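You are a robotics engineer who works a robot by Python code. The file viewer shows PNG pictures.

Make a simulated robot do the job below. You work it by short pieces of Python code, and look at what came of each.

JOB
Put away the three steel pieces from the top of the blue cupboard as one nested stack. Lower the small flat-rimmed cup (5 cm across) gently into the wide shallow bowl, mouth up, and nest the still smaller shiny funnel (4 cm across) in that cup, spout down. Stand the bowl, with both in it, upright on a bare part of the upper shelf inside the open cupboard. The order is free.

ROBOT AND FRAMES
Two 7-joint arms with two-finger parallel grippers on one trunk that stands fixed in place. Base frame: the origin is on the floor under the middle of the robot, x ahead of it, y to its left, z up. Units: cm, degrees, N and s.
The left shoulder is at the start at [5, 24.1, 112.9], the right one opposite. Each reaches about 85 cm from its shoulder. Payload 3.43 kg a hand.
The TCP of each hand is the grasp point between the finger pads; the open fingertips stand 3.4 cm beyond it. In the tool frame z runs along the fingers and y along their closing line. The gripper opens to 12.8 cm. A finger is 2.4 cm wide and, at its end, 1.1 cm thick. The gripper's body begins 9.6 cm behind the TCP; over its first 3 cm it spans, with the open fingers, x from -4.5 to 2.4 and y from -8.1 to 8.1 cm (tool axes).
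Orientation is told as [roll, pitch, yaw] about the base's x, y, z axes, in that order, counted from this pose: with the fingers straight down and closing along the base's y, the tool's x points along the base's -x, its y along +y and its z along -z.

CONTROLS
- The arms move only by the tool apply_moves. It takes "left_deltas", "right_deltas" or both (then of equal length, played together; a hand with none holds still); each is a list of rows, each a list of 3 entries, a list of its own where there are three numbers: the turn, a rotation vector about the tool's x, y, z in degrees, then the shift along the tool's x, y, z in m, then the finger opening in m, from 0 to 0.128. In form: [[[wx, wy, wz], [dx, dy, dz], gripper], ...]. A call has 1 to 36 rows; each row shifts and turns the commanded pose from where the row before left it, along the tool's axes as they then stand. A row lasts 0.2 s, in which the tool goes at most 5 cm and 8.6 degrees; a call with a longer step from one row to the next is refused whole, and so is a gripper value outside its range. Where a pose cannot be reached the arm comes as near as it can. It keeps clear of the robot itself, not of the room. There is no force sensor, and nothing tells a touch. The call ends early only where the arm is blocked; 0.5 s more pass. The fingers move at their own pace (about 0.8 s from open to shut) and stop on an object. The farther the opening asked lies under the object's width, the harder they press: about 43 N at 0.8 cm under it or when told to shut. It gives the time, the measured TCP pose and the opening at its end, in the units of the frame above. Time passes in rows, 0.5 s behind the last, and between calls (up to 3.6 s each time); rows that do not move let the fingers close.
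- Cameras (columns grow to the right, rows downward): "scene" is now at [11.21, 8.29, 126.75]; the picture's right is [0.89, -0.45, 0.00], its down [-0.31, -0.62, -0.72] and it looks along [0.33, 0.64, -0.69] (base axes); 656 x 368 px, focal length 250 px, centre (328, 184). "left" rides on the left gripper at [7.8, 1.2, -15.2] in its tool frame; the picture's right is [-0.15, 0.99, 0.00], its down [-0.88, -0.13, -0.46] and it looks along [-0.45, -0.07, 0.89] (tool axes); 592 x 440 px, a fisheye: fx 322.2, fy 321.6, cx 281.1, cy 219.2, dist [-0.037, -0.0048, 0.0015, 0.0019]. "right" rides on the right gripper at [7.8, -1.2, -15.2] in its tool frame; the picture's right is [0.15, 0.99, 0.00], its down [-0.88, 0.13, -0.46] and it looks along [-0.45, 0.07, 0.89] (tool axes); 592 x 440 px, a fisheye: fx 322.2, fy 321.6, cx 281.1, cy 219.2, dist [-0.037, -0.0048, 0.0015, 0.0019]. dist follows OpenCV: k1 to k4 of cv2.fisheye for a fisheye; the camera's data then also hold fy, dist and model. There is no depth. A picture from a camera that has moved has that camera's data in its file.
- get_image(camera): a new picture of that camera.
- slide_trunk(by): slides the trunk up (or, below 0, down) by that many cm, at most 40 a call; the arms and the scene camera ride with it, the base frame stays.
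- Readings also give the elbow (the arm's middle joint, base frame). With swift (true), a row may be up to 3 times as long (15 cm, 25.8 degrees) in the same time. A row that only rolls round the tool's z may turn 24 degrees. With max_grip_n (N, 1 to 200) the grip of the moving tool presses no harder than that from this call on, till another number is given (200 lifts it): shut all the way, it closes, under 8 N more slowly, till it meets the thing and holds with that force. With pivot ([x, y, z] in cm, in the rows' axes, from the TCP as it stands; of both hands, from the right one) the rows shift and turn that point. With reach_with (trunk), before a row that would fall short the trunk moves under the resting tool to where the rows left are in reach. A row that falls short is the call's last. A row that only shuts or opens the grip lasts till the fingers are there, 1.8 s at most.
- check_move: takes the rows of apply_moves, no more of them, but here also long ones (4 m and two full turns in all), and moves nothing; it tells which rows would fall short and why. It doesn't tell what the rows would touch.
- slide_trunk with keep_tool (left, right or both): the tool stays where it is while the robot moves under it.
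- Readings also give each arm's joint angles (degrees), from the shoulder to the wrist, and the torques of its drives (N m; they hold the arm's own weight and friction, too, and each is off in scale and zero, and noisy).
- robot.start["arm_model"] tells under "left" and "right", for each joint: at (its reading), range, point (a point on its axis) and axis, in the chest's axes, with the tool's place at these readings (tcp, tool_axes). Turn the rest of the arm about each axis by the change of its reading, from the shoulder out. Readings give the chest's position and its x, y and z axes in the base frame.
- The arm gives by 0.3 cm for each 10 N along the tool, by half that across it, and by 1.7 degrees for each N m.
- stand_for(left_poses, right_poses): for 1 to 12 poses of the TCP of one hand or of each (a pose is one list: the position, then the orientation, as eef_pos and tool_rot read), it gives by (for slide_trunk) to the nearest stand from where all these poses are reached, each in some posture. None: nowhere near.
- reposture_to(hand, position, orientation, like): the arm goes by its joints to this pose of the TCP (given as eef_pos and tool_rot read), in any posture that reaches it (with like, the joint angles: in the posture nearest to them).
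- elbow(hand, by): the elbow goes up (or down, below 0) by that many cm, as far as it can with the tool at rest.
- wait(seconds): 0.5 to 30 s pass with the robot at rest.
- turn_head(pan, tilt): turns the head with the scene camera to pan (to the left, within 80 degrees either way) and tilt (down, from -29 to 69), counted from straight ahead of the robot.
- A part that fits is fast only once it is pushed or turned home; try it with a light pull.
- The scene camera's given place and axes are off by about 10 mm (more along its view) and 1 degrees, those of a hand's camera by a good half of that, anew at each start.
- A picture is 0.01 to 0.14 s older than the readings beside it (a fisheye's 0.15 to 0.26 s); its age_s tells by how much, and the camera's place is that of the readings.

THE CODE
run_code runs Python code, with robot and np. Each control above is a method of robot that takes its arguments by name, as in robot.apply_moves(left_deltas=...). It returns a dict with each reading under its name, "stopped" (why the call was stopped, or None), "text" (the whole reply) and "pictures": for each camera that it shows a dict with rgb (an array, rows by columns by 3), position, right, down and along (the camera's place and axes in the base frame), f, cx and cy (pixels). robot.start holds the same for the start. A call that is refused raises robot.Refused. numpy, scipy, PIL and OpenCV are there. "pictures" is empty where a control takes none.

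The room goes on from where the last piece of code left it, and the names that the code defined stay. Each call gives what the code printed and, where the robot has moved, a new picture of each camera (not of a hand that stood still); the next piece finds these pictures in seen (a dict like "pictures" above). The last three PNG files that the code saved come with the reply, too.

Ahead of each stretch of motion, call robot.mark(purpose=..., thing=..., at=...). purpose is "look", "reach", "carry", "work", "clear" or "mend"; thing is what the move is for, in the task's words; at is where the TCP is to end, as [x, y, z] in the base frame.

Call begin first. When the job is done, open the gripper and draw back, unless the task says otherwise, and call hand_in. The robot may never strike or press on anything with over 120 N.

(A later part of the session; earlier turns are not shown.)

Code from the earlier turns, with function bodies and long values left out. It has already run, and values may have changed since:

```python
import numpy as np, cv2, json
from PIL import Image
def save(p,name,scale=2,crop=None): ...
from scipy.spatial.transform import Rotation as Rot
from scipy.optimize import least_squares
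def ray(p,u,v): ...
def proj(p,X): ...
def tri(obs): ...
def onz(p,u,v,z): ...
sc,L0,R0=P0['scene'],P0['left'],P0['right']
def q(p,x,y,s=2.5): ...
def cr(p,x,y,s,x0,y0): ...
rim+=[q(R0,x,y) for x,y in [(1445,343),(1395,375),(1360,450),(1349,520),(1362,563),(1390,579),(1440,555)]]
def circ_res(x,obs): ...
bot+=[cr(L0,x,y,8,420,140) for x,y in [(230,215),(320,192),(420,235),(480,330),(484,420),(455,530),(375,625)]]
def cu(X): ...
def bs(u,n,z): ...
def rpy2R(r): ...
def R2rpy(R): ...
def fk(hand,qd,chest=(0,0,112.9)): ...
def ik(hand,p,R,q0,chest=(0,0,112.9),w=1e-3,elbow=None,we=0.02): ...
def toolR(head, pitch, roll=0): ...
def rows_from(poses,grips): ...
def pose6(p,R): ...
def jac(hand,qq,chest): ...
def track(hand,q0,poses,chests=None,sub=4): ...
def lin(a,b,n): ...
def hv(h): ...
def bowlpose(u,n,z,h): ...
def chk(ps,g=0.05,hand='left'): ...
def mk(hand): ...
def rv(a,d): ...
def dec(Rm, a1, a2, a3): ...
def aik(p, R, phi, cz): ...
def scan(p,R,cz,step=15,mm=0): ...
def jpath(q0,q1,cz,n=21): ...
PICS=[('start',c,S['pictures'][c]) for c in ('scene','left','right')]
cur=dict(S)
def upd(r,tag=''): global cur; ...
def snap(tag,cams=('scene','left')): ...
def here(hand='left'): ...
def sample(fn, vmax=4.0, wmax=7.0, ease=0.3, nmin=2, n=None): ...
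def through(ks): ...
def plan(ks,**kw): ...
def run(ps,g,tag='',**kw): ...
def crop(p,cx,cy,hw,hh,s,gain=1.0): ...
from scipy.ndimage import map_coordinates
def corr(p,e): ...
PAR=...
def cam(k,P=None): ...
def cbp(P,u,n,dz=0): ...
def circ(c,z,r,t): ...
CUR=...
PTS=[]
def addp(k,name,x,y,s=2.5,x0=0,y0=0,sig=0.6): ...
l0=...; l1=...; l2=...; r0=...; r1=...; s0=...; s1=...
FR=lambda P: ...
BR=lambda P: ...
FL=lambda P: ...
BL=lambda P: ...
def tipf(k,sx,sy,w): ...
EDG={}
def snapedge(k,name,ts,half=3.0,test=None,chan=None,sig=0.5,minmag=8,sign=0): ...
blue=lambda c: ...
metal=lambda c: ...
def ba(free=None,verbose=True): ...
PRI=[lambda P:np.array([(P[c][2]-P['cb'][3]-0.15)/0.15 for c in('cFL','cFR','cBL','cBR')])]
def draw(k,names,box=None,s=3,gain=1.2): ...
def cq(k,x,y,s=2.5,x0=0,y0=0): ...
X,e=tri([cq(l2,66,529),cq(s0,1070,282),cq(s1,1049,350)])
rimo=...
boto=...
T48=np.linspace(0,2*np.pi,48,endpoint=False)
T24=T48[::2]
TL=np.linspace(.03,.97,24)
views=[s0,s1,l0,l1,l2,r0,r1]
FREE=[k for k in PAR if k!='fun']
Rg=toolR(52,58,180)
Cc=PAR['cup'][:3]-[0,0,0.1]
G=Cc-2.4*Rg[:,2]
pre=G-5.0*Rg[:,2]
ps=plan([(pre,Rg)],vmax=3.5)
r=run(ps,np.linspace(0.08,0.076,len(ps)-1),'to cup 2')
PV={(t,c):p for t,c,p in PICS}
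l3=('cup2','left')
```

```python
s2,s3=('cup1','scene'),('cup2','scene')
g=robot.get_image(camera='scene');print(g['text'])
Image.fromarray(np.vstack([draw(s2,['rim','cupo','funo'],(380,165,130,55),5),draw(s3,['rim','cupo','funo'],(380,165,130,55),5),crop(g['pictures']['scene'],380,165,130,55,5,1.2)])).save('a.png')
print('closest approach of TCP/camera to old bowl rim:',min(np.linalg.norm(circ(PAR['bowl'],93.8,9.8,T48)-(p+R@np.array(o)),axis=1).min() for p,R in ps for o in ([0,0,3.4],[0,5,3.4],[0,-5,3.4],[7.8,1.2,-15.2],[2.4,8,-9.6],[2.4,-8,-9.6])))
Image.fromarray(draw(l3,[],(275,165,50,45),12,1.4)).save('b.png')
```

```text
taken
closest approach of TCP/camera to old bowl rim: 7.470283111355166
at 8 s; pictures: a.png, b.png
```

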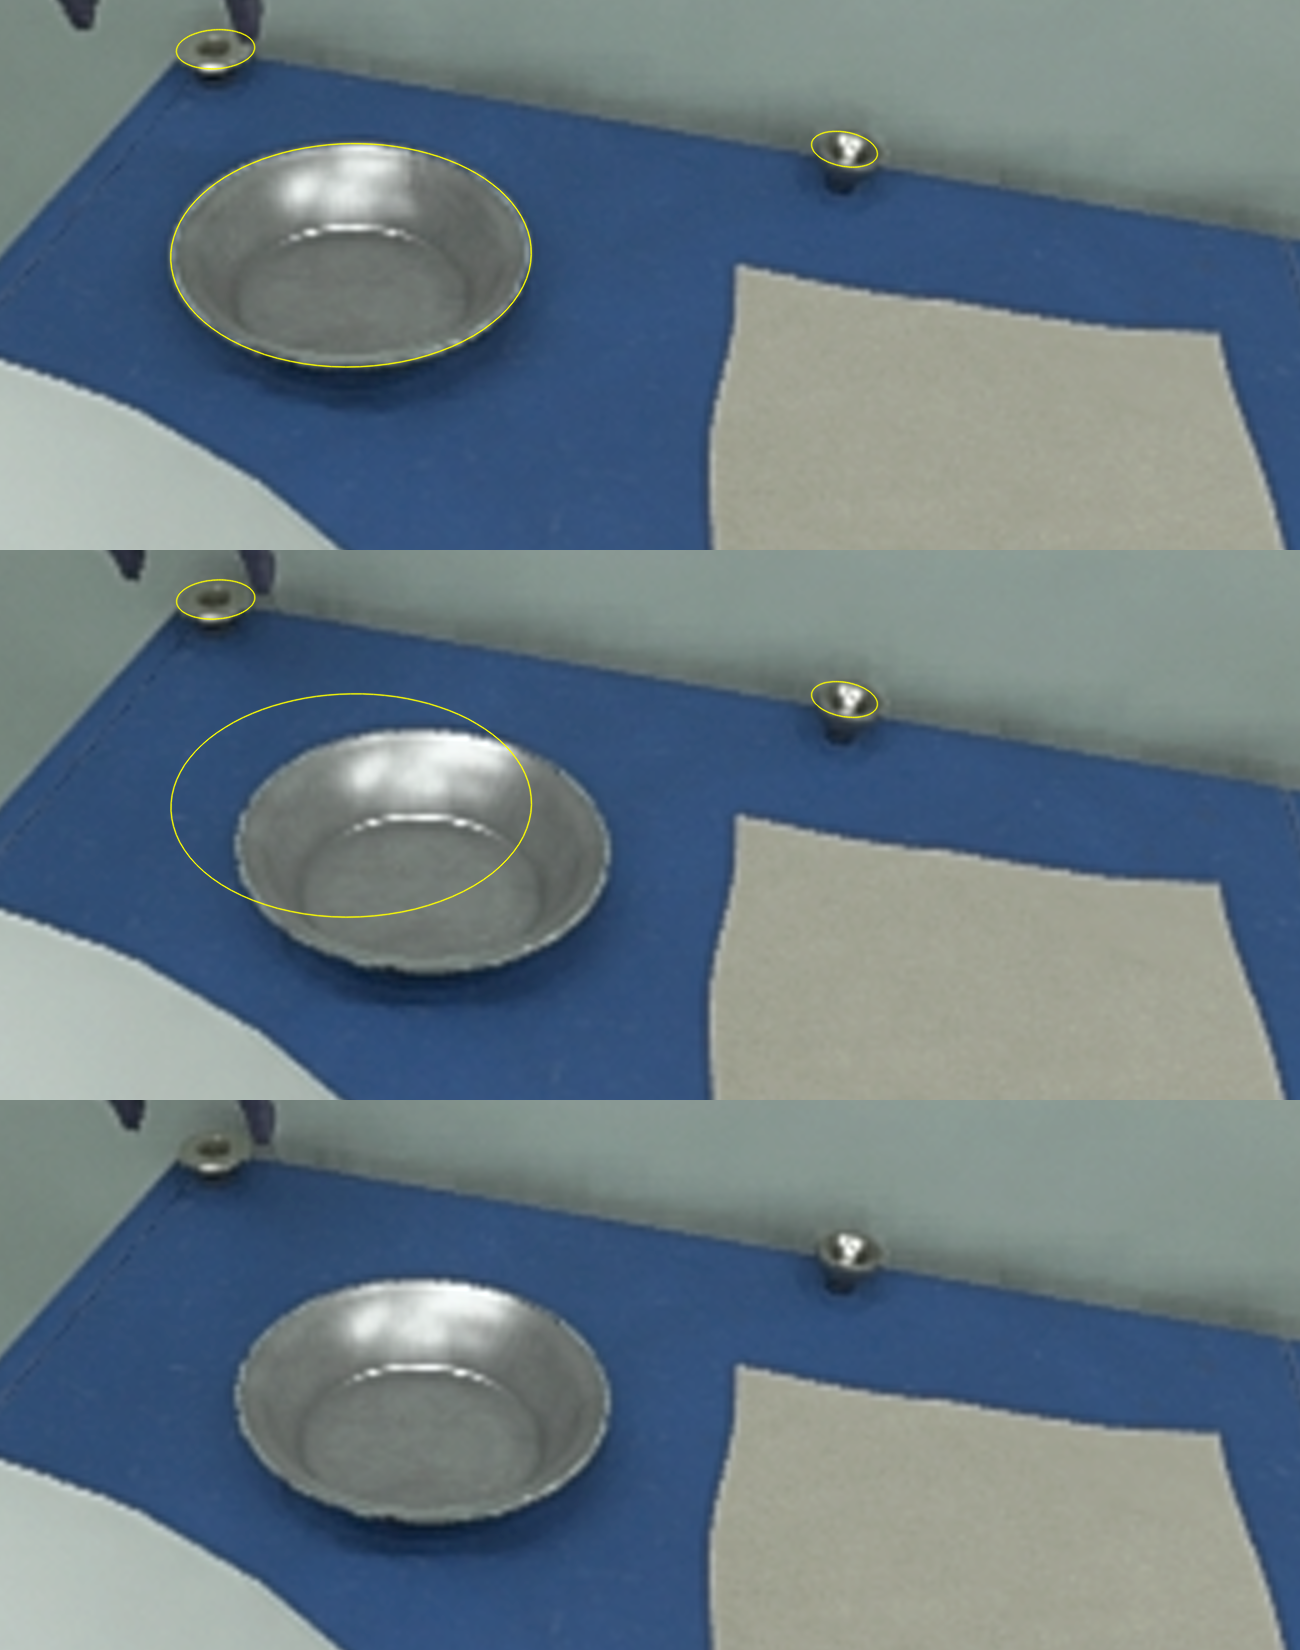

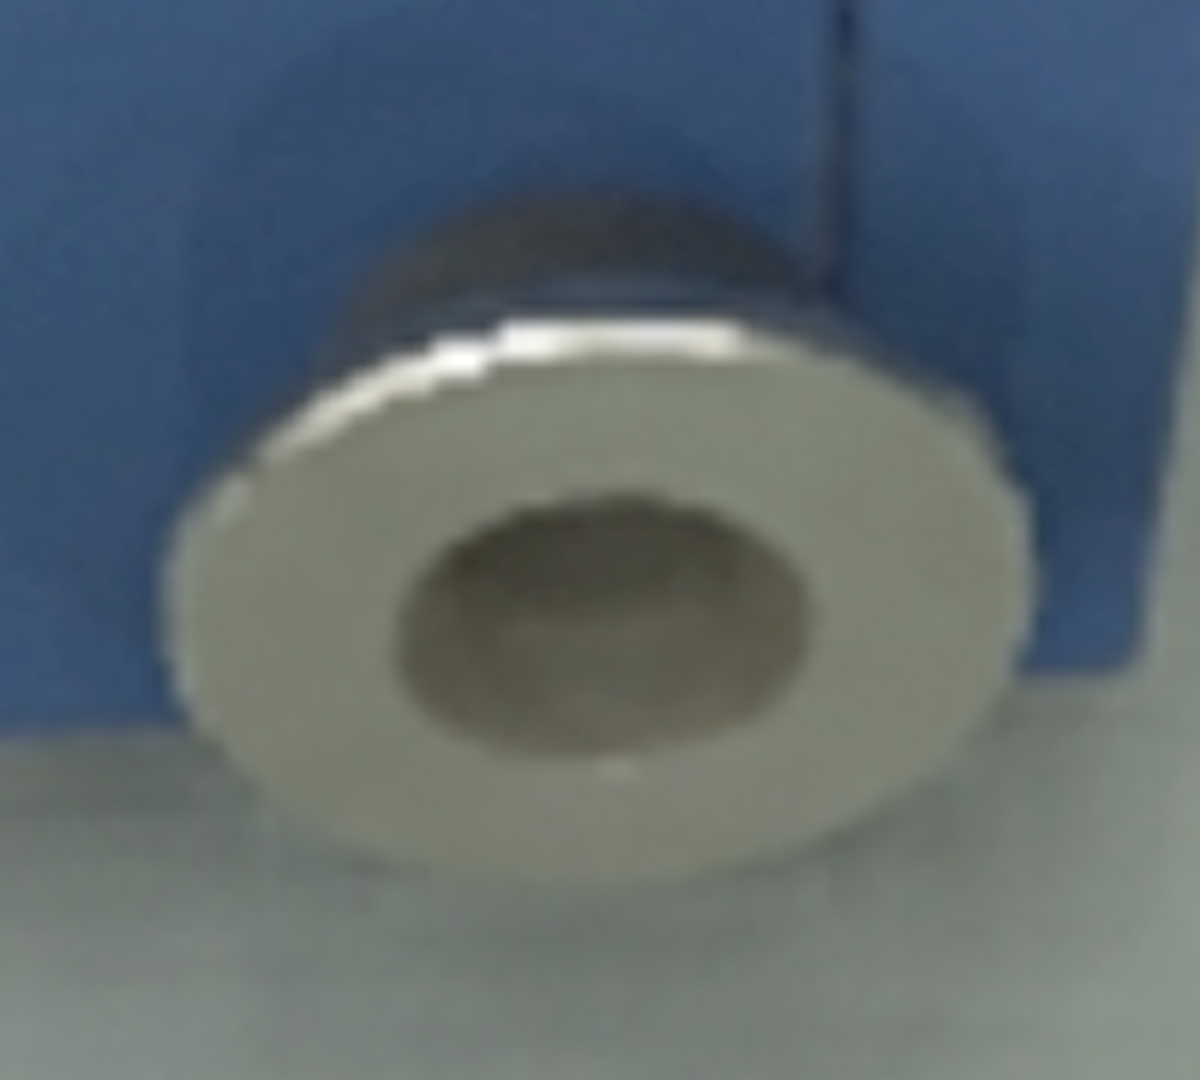

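```python
import time
def cam(k,P=None):
    P=P or PAR;return corr(PV[k],P[k[1]]+P.get('v_%s_%s'%k,0))
def addview(k):
    nm='v_%s_%s'%k
    if nm not in PAR:
        PAR[nm]=np.zeros(6);PRI.append(lambda P,nm=nm:P[nm]/([.07]*3+[.12]*3))
for k in [s0,s1,s3,l0,l1,l2,l3,r0,r1]: addview(k)
PAR['bowl2']=onz(cam(s3),334.8,169.3,93.8)[:2]
CUR['rim2']=lambda P,t:circ(P['bowl2'],P['bowl'][2],P['bowl'][3],t)
CUR['bot2']=lambda P,t:circ(P['bowl2'],P['bowl'][4],P['bowl'][5],t)
PRI.append(lambda P:(P['bowl'][4:]-[89.8,6.5])/.5)
tb=lambda i,o,a:blue(i) and not blue(o) and o[1]>=o[2]-2
def snapall(k,rim='rim2',cupo='cupo',cupi=None,half=3):
    a=snapedge(k,rim,T48,half=half,test=lambda i,o,a:blue(o) and metal(i),chan=[1,.3,-.8],sign=-1,sig=.7) if rim else 0
    b=[snapedge(k,nm,np.linspace(.02,.99,48) if k[1]=='left' else TL,half=half,test=tb,chan=[1,.3,-.9],sign=1,sig=.7) for nm in('back','lside','rside')]
    c=snapedge(k,cupo,T24,half=half,test=lambda i,o,a:blue(o),chan=[1,.3,-.8],sign=-1,sig=.6) if cupo else 0
    d=snapedge(k,cupi,T24,half=half,sign=1,minmag=5,sig=.5) if cupi else 0
    print(k,a,b,c,d)
addp(l3,BL,1140,672,12,225,120)
t0=time.time()
for it in range(2):
    snapall(l3,None,'cupo','cupi',half=6 if it==0 else 2.5);snapall(s3,half=2.5)
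    ba([k for k in PAR if k!='fun'],verbose=it)
print(time.time()-t0)
Image.fromarray(draw(l3,['cupo','cupi','back','lside'],(275,165,50,45),12,1.4)).save('b.png')
h=here();print('cup in tool',h[1].T@(PAR['cup'][:3]-h[0]))
```

```text
('cup2', 'left') 0 [18, 17, 0] 12 24
('cup2', 'scene') 32 [23, 17, 18] 9 0
('cup2', 'left') 0 [18, 17, 0] 12 24
('cup2', 'scene') 48 [23, 17, 18] 9 0
left [-0.03  0.5  -0.27  0.27  0.43 -0.27] +- [0.06 0.08 0.14 0.14 0.12 0.12]
right [-0.01  0.54  0.06 -0.08  0.2   0.4 ] +- [0.19 0.21 0.2  0.14 0.17 0.18]
scene [ 0.99 -0.16  0.87  0.34  0.01 -0.23] +- [0.21 0.14 0.17 0.1  0.14 0.14]
cb [58.13  4.79 45.   89.17 75.35 45.18] +- [0.27 0.16 0.15 0.18 0.23 0.17]
bowl [34.97 57.84 93.69  9.77 89.8   6.5 ] +- [0.11 0.08 0.14 0.03 0.5  0.5 ]
cup [37.05 84.51 91.66  2.71  1.27] +- [0.12 0.16 0.16 0.02 0.01]
cFL [39.55 30.67 89.45] +- [0.19 0.13 0.23]
cFR [59.51 13.94 89.4 ] +- [0.29 0.16 0.23]
cBL [56.74 50.8  89.42] +- [0.21 0.15 0.19]
cBR [76.99 33.9  89.32] +- [0.44 0.26 0.23]
sFR [57.98  9.06 47.69] +- [0.62 0.19 1.17]
sFL [ 9.26 58.27 46.89] +- [0.27 0.59 1.17]
tip [1.16 3.35] +- [0.03 0.1 ]
v_start_scene [ 0.01  0.    0.02 -0.02 -0.01  0.02] +- [0.06 0.06 0.06 0.08 0.08 0.08]
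v_up_scene [-0.01  0.01 -0.02  0.    0.   -0.03] +- [0.06 0.06 0.06 0.08 0.08 0.08]
v_cup2_scene [ 0.   -0.01  0.    0.02  0.01  0.01] +- [0.07 0.07 0.06 0.08 0.08 0.09]
v_start_left [ 0.04  0.03 -0.01 -0.11  0.05  0.11] +- [0.07 0.07 0.07 0.1  0.09 0.1 ]
v_up_left [ 0.01 -0.   -0.01  0.    0.11  0.02] +- [0.07 0.07 0.07 0.09 0.1  0.09]
v_cup1_left [-0.05  0.01 -0.05  0.1  -0.25 -0.08] +- [0.06 0.06 0.07 0.1  0.12 0.08]
v_cup2_left [-0.01 -0.02  0.07  0.02  0.03 -0.06] +- [0.06 0.06 0.09 0.11 0.11 0.09]
v_start_right [-0.    0.01 -0.02  0.05  0.04 -0.03] +- [0.06 0.07 0.06 0.1  0.09 0.1 ]
v_up_right [ 0.   -0.    0.02 -0.05 -0.03  0.05] +- [0.06 0.07 0.07 0.1  0.09 0.1 ]
bowl2 [36.75 52.86] +- [0.15 0.11]
7.086082220077515
cup in tool [ 0.1  -0.41  7.08]
at 8 s; pictures: b.png
```

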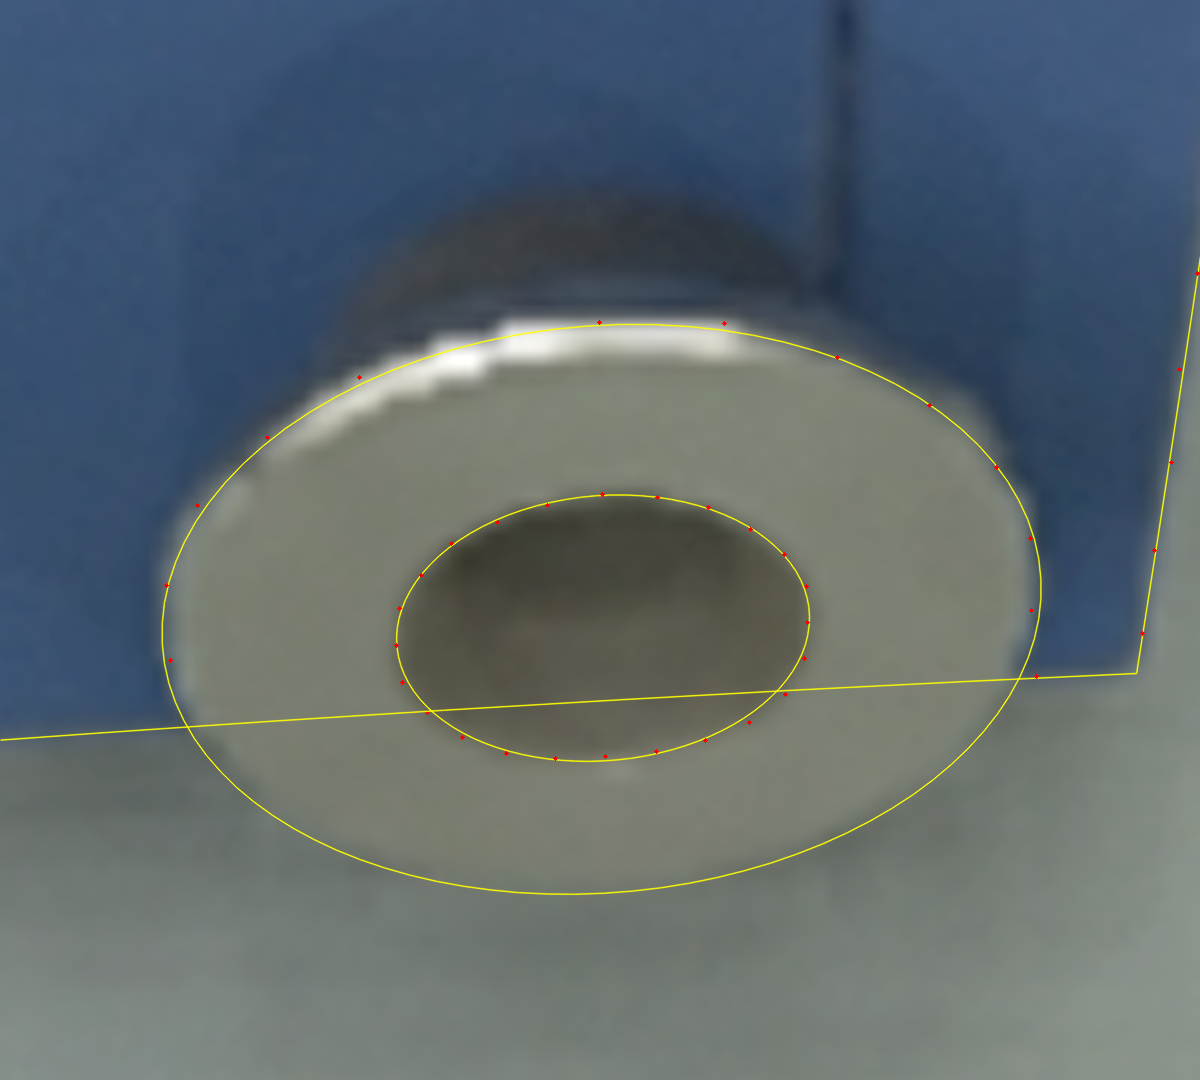

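```python
Cc=PAR['cup'][:3]-[0,0,0.15]
G=Cc-2.3*Rg[:,2]
ps=plan([(G,Rg)],vmax=1.6);print(G,len(ps))
robot.mark(purpose='reach',thing='small flat-rimmed cup',at=[float(x) for x in G])
n=len(ps)-1
ps+= [ps[-1]]*2
r=run(ps,list(np.linspace(0.074,0.068,n))+[0.068,0.0],'grip cup',max_grip_n=18)
P4=snap('cupgrip');PV={(t,c):p for t,c,p in PICS};l4=('cupgrip','left')
Image.fromarray(draw(l4,['cupo','cupi','back','lside'],(280,200,100,80),6,1.4)).save('a.png')
```

```text
[36.3  83.55 93.46] 5
grip cup stopped: None
t: 10.5
left_eef_pos: [36.23, 83.44, 93.5]
left_tool_rot: [0.0, -32.4, 52.1]
left_width: 5.12
left_joint angles: [52.9, 91.3, -74.2, 57.5, -90.4, 42.1, -156.3]
left_joint torques: [3.07, 12.1, 5.02, -0.15, 0.14, -0.49, 0.01]
left_elbow: [6.38, 55.35, 121.93]
right_eef_pos: [37.07, 3.11, 126.24]
right_tool_rot: [-0.1, 0.0, 0.1]
right_width: 12.79
right_joint angles: [115.7, 2.1, -69.2, 76.7, -67.7, 115.2, -95.6]
right_joint torques: [9.32, 2.15, 4.95, -1.89, -0.07, 0.0, -0.01]
right_elbow: [32.84, -23.25, 136.26]
left joints allow a turn about the tool's z of: [10.0, -330.0]
trunk travel left (down, up): [-39.5, 0.6]
chest position: [0.06, -0.0, 122.45]
chest axes: [[1.0, 0.0, 0.0003], [0.0, 1.0, 0.0003], [-0.0003, -0.0003, 1.0]]
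head pan, tilt: [63.1, 44.0]
aim [36.3  83.55 93.46] err [-0.07 -0.11  0.04] [ 0.32 -0.25  0.1 ]
at 11 s; pictures: scene, left, a.png
```

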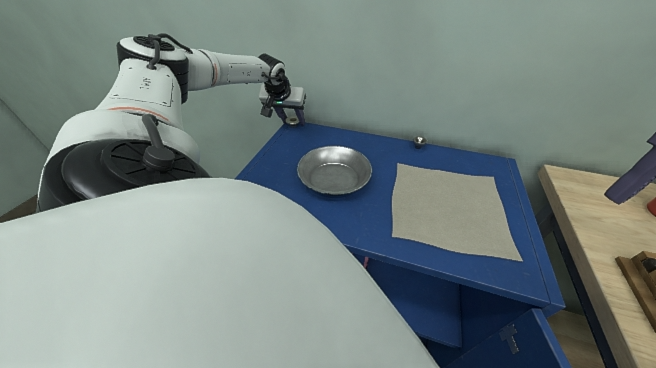

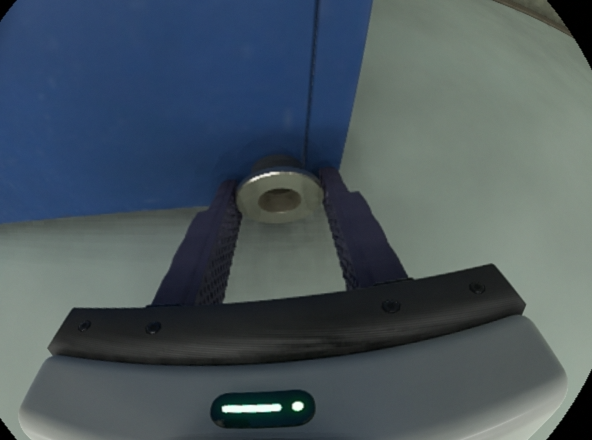

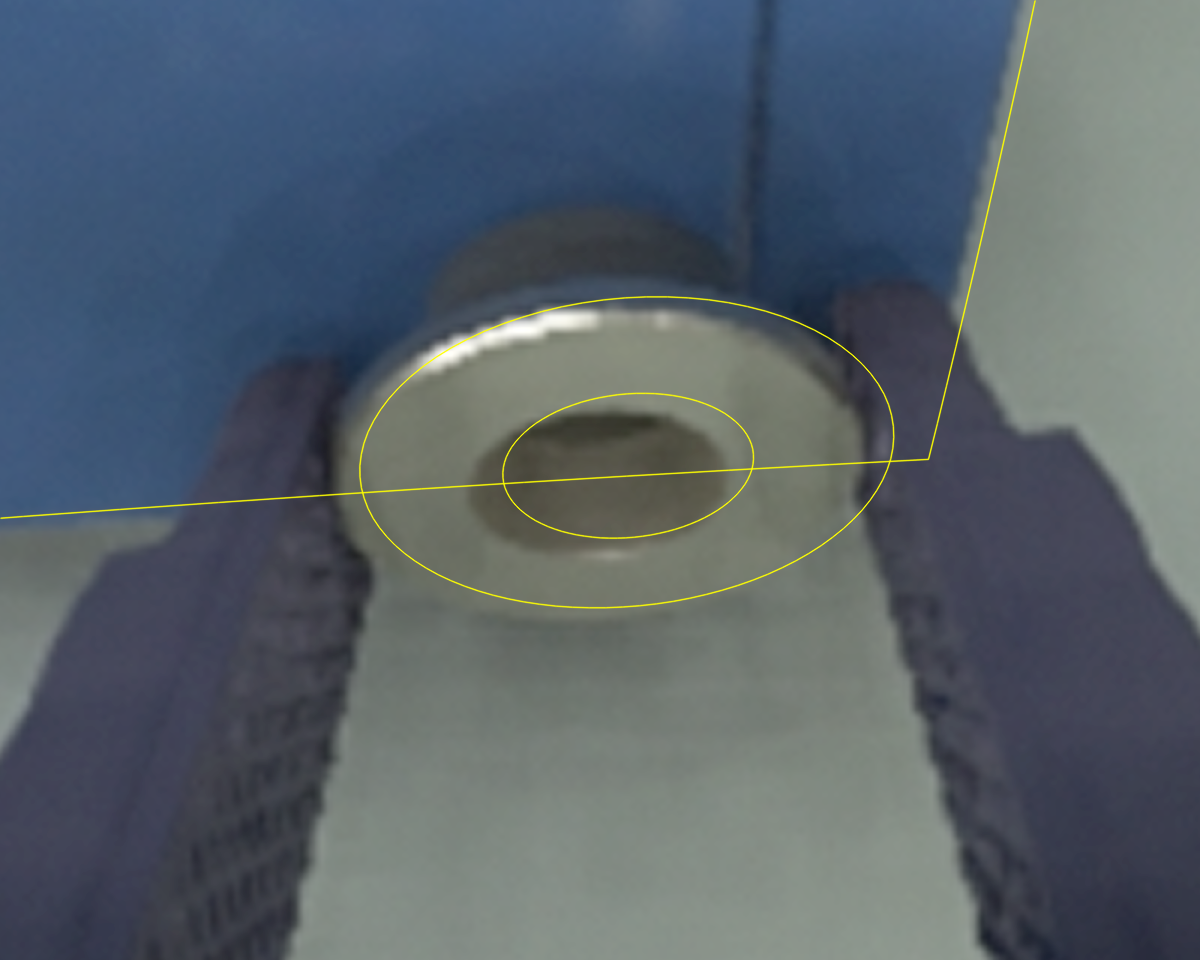

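```python
hG=here();cup_tool=hG[1].T@(np.array([37.05,84.5,91.66])-hG[0]);cup_tool[1]=0;print(cup_tool)
def yawed(R,d): return Rot.from_euler('z',d,degrees=True).as_matrix()@R
Rb=yawed(hG[1],-8)
bc=np.array([*PAR['bowl2'],91.66+0.3])
Gb=bc-Rb@cup_tool;print(Gb)
ps=plan([(hG[0]+[-0.3,-1.0,3.5],hG[1]),([35.8,69,100.5],yawed(hG[1],-3)),([Gb[0],Gb[1]+4,100.3],yawed(hG[1],-7)),(Gb+[0,0,4],Rb)],vmax=3.0)
print(len(ps),chk(ps+[(Gb,Rb)]))
o=track('left',cur['left_joint angles'],ps,[122.45]*len(ps));print(np.round(o[-1][0]),o[-1][2])
robot.mark(purpose='carry',thing='small flat-rimmed cup',at=[float(x) for x in Gb])
r=run(ps,0.0,'cup over bowl')
P5=snap('cupover');PV={(t,c):p for t,c,p in PICS};l5=('cupover','left');s5=('cupover','scene')
Image.fromarray(draw(l5,['rim2','bot2','funo','back','lside'],s=2.5)).save('a.png')
Image.fromarray(draw(s5,['rim2','funo'],(350,150,100,70),6)).save('b.png')
```

```text
[-0.15  0.    2.27]
[35.79 51.92 93.8 ]
17 every row is in reach
[  53.  105.  -69.  130. -127.   66.  -96.] [  0.4   54.53 126.78]
cup over bowl stopped: None
t: 14.1
left_eef_pos: [35.82, 51.95, 97.82]
left_tool_rot: [-0.2, -32.2, 44.3]
left_width: 5.1
left_joint angles: [53.7, 105.4, -68.9, 130.4, -125.8, 65.8, -96.6]
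left_joint torques: [2.94, 9.05, 6.85, -0.16, -0.74, -0.1, -0.07]
left_elbow: [0.6, 54.5, 126.77]
right_eef_pos: [37.11, 3.15, 126.23]
right_tool_rot: [-0.1, 0.0, 0.1]
right_width: 12.79
right_joint angles: [115.9, 2.0, -69.1, 76.3, -67.6, 115.4, -95.7]
right_joint torques: [9.21, 2.47, 5.04, -2.01, -0.06, -0.01, -0.01]
right_elbow: [32.73, -23.03, 136.04]
left joints allow a turn about the tool's z of: [80.0, -270.0]
trunk travel left (down, up): [-39.5, 0.6]
chest position: [0.06, 0.09, 122.15]
chest axes: [[1.0, 0.0, -0.0001], [0.0, 1.0, -0.0002], [0.0001, 0.0002, 1.0]]
head pan, tilt: [63.1, 44.0]
aim [35.79 51.92 97.8 ] err [0.03 0.03 0.02] [-0.26  0.03  0.09]
at 14 s; pictures: scene, left, a.png, b.png
```

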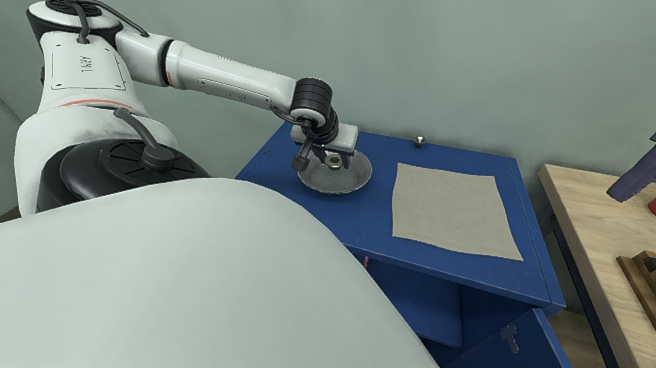

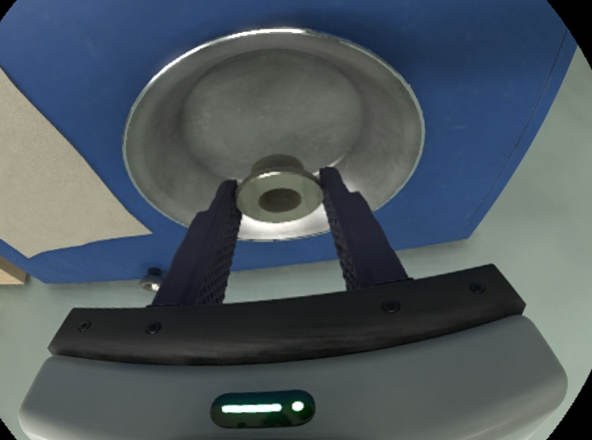

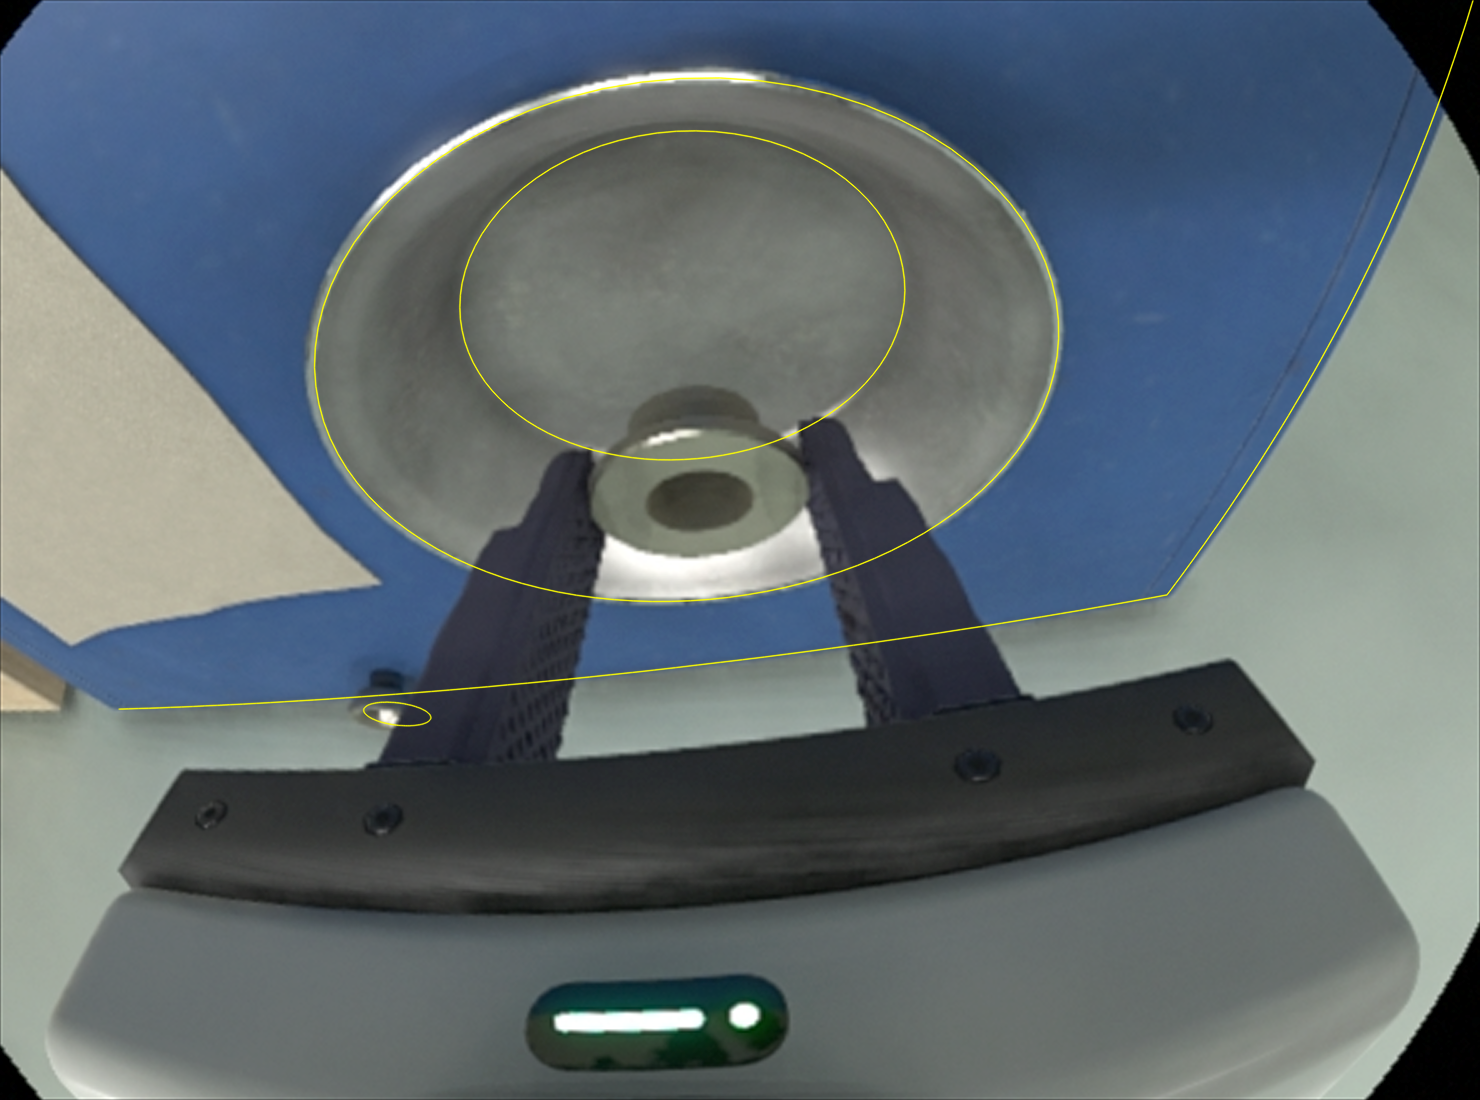

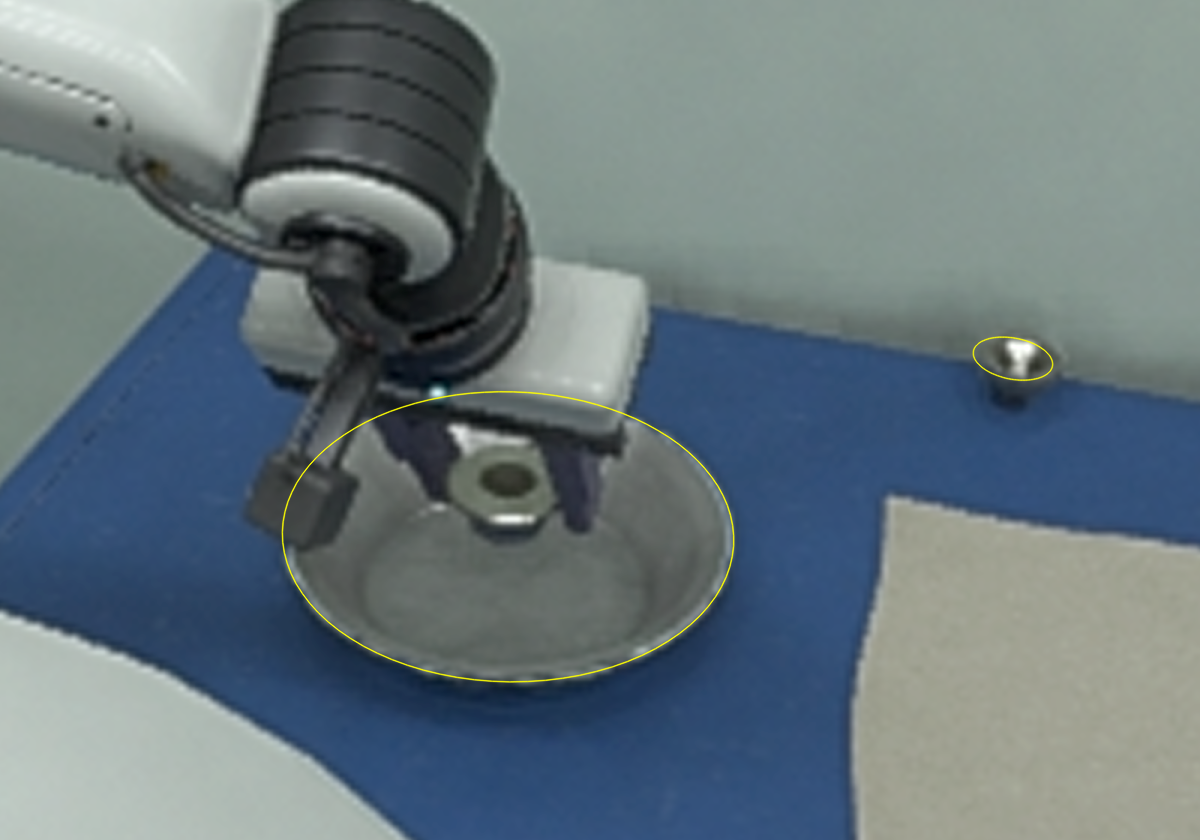

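```python
for k in (l4,l5,s5): addview(k)
PAR['held']=np.array([-0.15,0,2.27])
def heldc(k,ri):
    h=PV[(k[0],'left')]['tcp']
    def f(P,t):
        c=h[0]+h[1]@P['held'];return circ(c,c[2],P['cup'][ri],t)
    return f
CUR['h4i']=heldc(l4,4);CUR['h5i']=heldc(l5,4);CUR['h5o']=heldc(l5,3)
PRI.append(lambda P:np.array([P['held'][1]/0.03,((hG[0]+hG[1]@P['held'])[2]-P['cup'][2])/0.05]))
addp(l5,'cBL',381,583,sig=.8);addp(l5,'cBR',73,646,sig=.8);addp(l5,BL,1169,597,sig=.8);addp(l5,BR,120,710,sig=1.2)
X,e=tri([cq(l2,66,529),cq(s0,1070,282),cq(s1,1049,350),cq(l5,387,713)]);print('funnel',X,e);PAR['fun'][:3]=X
for it in range(2):
    hf=6 if it==0 else 2.5
    snapall(l5,'rim2',None,None,half=hf);snapall(l4,None,None,None,half=hf);snapall(s5,'rim2',None,None,half=2.5)
    print(snapedge(l4,'h4i',T24,half=hf+1,sign=1,minmag=4),snapedge(l5,'h5i',T24,half=hf+1,sign=1,minmag=4),snapedge(s5,'h5i',T24[::2],half=2.5,sign=1,minmag=4,sig=.7))
    ba([k for k in PAR if k!='fun'],verbose=it)
boto=[(cam(s0 if p is sc else l0),u,v) for p,u,v in bot]+[cq(l2,x,y) for x,y in [(188,120),(235,220),(360,266),(470,225),(522,110)]]
r=least_squares(circ_res,[36,57,89,6],args=(boto,));print('bot',r.x,np.round(r.fun,2))
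Image.fromarray(draw(l5,['rim2','h5i','h5o','funo','back','lside'],(275,150,170,150),4.5,1.1)).save('a.png')
Image.fromarray(crop(PV[l5],275,135,160,115,4.5,1.0)).save('b.png')
```

```text
funnel [67.63 54.42 91.84] [0.07, 0.09, 0.23, 0.11]
('cupover', 'left') 37 [34, 37, 13] 0 0
('cupgrip', 'left') 0 [14, 13, 0] 0 0
('cupover', 'scene') 30 [15, 18, 20] 0 0
24 24 11
('cupover', 'left') 38 [34, 37, 12] 0 0
('cupgrip', 'left') 0 [14, 13, 0] 0 0
('cupover', 'scene') 29 [15, 18, 20] 0 0
24 24 11
left [-0.04  0.4  -0.21  0.14  0.56 -0.34] +- [0.05 0.07 0.14 0.1  0.1  0.08]
right [-0.1   0.64  0.02 -0.08  0.27  0.3 ] +- [0.17 0.19 0.2  0.14 0.16 0.16]
scene [ 1.16 -0.11  0.71  0.38 -0.12 -0.34] +- [0.15 0.11 0.16 0.09 0.11 0.11]
cb [58.17  4.79 45.14 89.33 75.29 45.13] +- [0.19 0.14 0.11 0.13 0.15 0.12]
bowl [34.93 57.82 93.74  9.77 89.8   6.5 ] +- [0.09 0.08 0.12 0.02 0.5  0.5 ]
cup [36.92 84.44 91.77  2.69  1.27] +- [0.1  0.12 0.13 0.02 0.01]
cFL [39.56 30.65 89.55] +- [0.15 0.12 0.19]
cFR [59.53 13.92 89.55] +- [0.23 0.14 0.19]
cBL [56.69 50.7  89.52] +- [0.18 0.13 0.16]
cBR [77.01 33.96 89.48] +- [0.31 0.17 0.17]
sFR [58.18  9.08 47.58] +- [0.63 0.18 1.21]
sFL [ 9.28 58.23 46.93] +- [0.25 0.57 1.13]
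tip [1.17 3.37] +- [0.03 0.1 ]
v_start_scene [-0.01 -0.01  0.02 -0.02 -0.01 -0.01] +- [0.06 0.06 0.05 0.07 0.07 0.08]
v_up_scene [-0.01 -0.   -0.01 -0.01 -0.   -0.04] +- [0.06 0.06 0.05 0.07 0.07 0.08]
v_cup2_scene [ 0.02  0.01 -0.    0.02  0.    0.02] +- [0.06 0.06 0.06 0.07 0.07 0.08]
v_start_left [ 0.02  0.04 -0.02 -0.09  0.    0.12] +- [0.07 0.07 0.07 0.09 0.08 0.09]
v_up_left [-0.01  0.   -0.05 -0.    0.04 -0.01] +- [0.07 0.07 0.07 0.08 0.08 0.08]
v_cup1_left [-0.05  0.07 -0.2   0.15 -0.28 -0.08] +- [0.06 0.06 0.09 0.11 0.11 0.07]
v_cup2_left [ 0.    0.01  0.01  0.    0.02 -0.04] +- [0.05 0.05 0.07 0.1  0.1  0.08]
v_start_right [ 0.    0.01 -0.02  0.03  0.04 -0.04] +- [0.06 0.07 0.06 0.1  0.09 0.1 ]
v_up_right [-0.    0.    0.02 -0.04 -0.03  0.05] +- [0.06 0.07 0.06 0.1  0.09 0.1 ]
bowl2 [36.75 52.73] +- [0.1  0.09]
v_cupgrip_left [ 0.18 -0.06  0.07  0.04  0.11  0.04] +- [0.06 0.05 0.08 0.11 0.13 0.09]
v_cupover_left [-0.07 -0.04  0.17 -0.07  0.02 -0.03] +- [0.05 0.05 0.09 0.08 0.08 0.07]
v_cupover_scene [ 0.01 -0.    0.    0.02  0.    0.03] +- [0.06 0.06 0.06 0.07 0.07 0.09]
held [-0.11 -0.02  2.07] +- [0.09 0.03 0.2 ]
bot [34.92 57.86 89.99  6.56] [ 0.06  0.06 -0.02  0.08 -0.05  0.09  0.17 -0.02  0.09 -0.05 -0.01 -0.09  0.08 -0.02 -0.13 -0.09 -0.03 -0.05 -0.06]
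at 14 s; pictures: a.png, b.png
```

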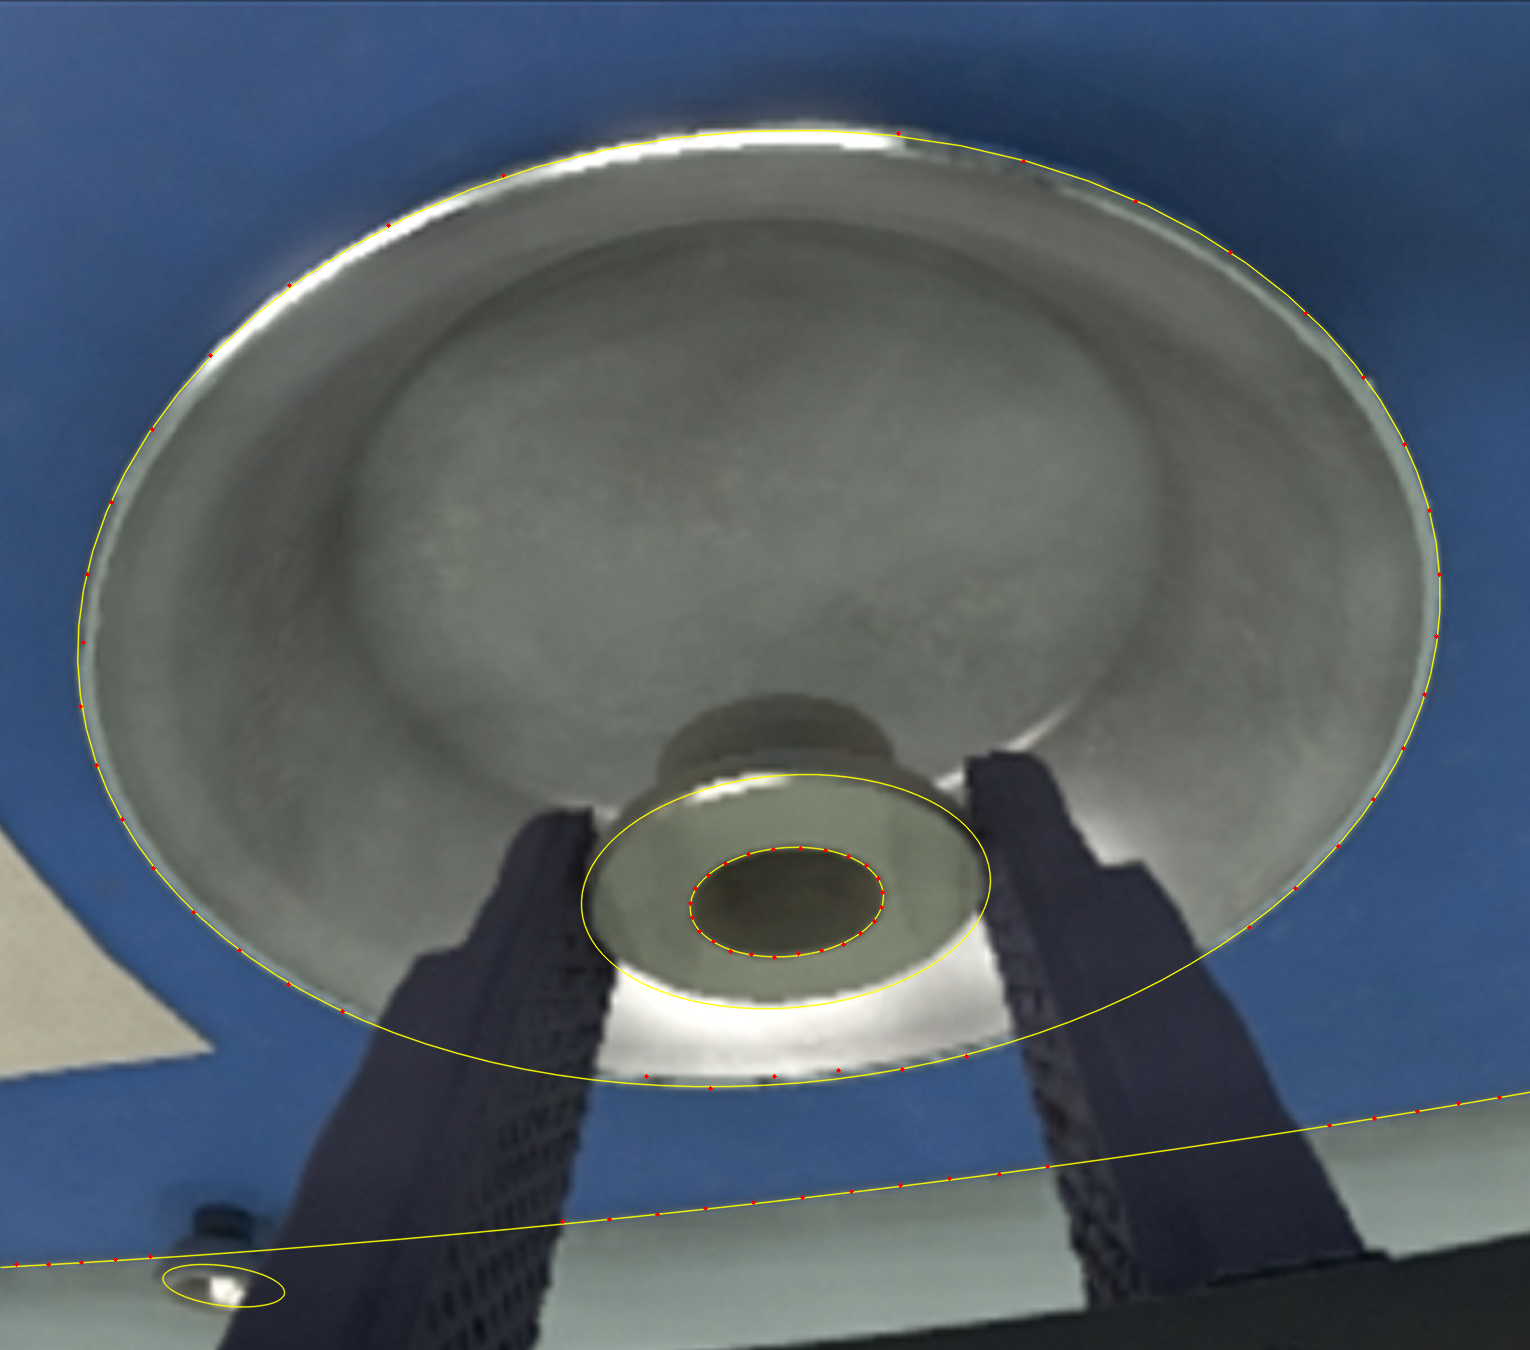

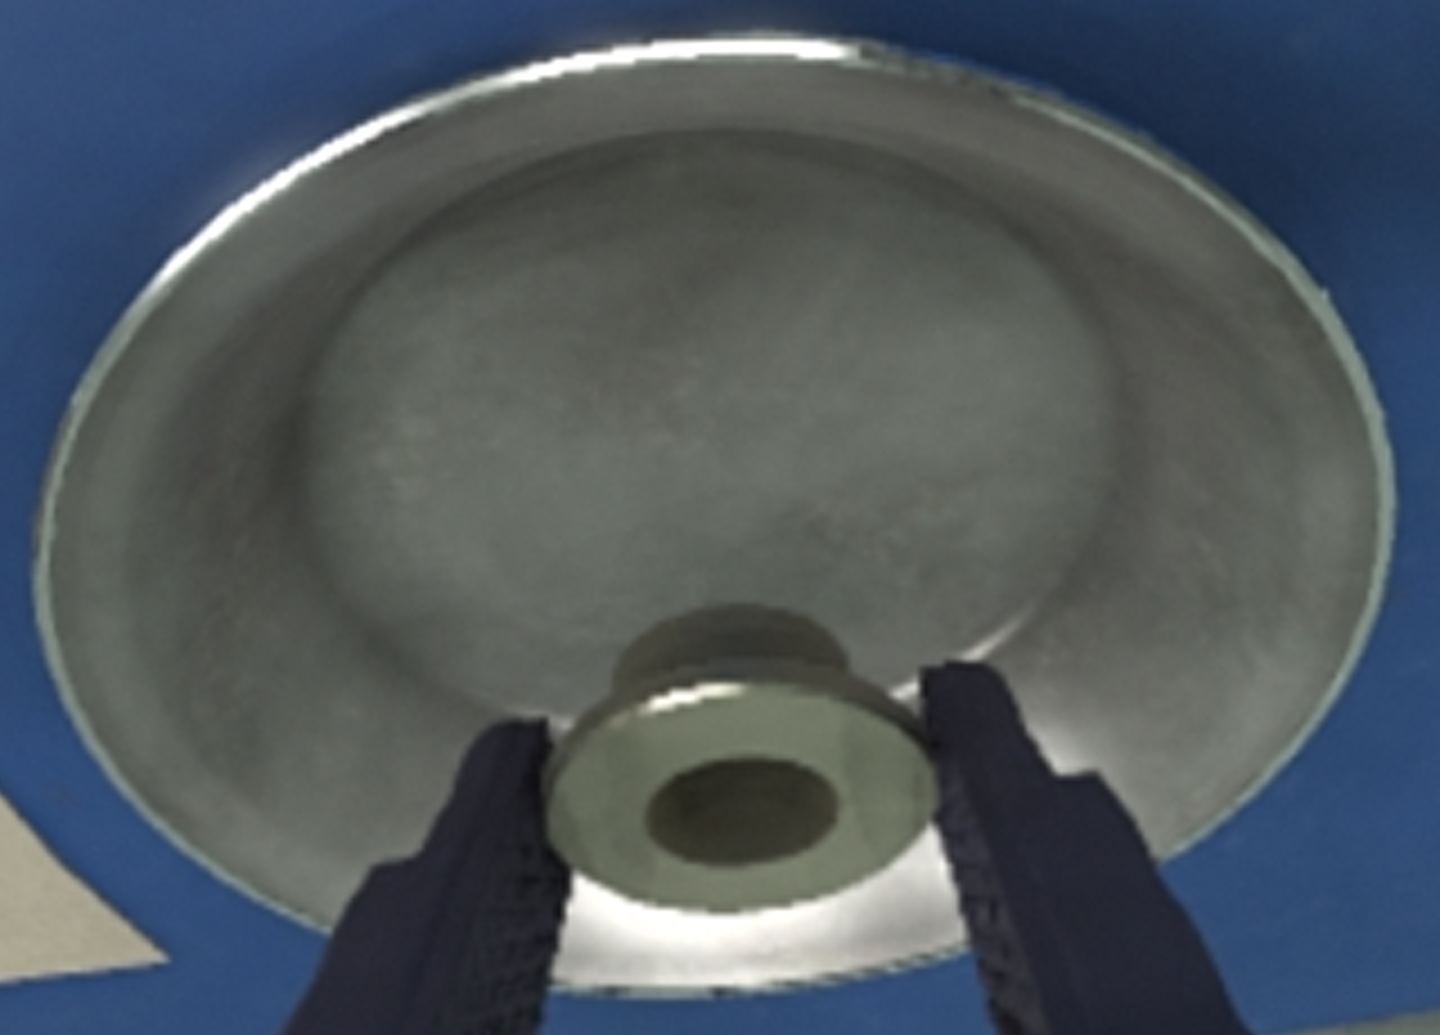

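```python
Gb=np.array([*PAR['bowl2'],0])-Rb@PAR['held'];Gb[2]=93.5+0.3
h=here()
ps=[h]+[(h[0]+(Gb-h[0])*s,Rb) for s in (0.15,0.4,0.64,0.81,0.91,0.965,1.0)]
robot.mark(purpose='carry',thing='small flat-rimmed cup',at=[float(x) for x in Gb])
r=run(ps,0.0,'cup down')
P6=snap('cupdown');PV={(t,c):p for t,c,p in PICS};l6=('cupdown','left');s6=('cupdown','scene')
Image.fromarray(np.vstack([crop(PV[l5],280,190,70,45,8,1.3),crop(PV[l6],280,190,70,45,8,1.3)])).save('a.png')
Image.fromarray(draw(s6,['rim2'],(335,165,50,35),12)).save('b.png')
```

```text
cup down stopped: None
t: 15.7
left_eef_pos: [35.78, 51.92, 93.88]
left_tool_rot: [-0.2, -32.6, 44.0]
left_width: 5.1
left_joint angles: [50.0, 102.6, -73.6, 128.8, -133.9, 61.7, -91.1]
left_joint torques: [2.28, 9.17, 5.38, 0.09, -0.73, -0.13, 0.01]
left_elbow: [1.76, 54.7, 125.74]
right_eef_pos: [37.09, 3.13, 126.24]
right_tool_rot: [-0.1, 0.0, 0.1]
right_width: 12.79
right_joint angles: [115.9, 2.0, -69.1, 76.3, -67.6, 115.4, -95.7]
right_joint torques: [9.22, 1.95, 4.95, -1.98, -0.07, -0.01, -0.01]
right_elbow: [32.73, -23.03, 136.04]
left joints allow a turn about the tool's z of: [80.0, -270.0]
trunk travel left (down, up): [-39.5, 0.6]
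chest position: [0.04, 0.07, 122.16]
chest axes: [[1.0, 0.0, 0.0001], [0.0, 1.0, 0.0], [-0.0001, 0.0, 1.0]]
head pan, tilt: [63.1, 44.0]
aim [35.88 51.91 93.8 ] err [-0.1   0.01  0.08] [ 0.02 -0.26 -0.21]
at 16 s; pictures: scene, left, a.png, b.png
```

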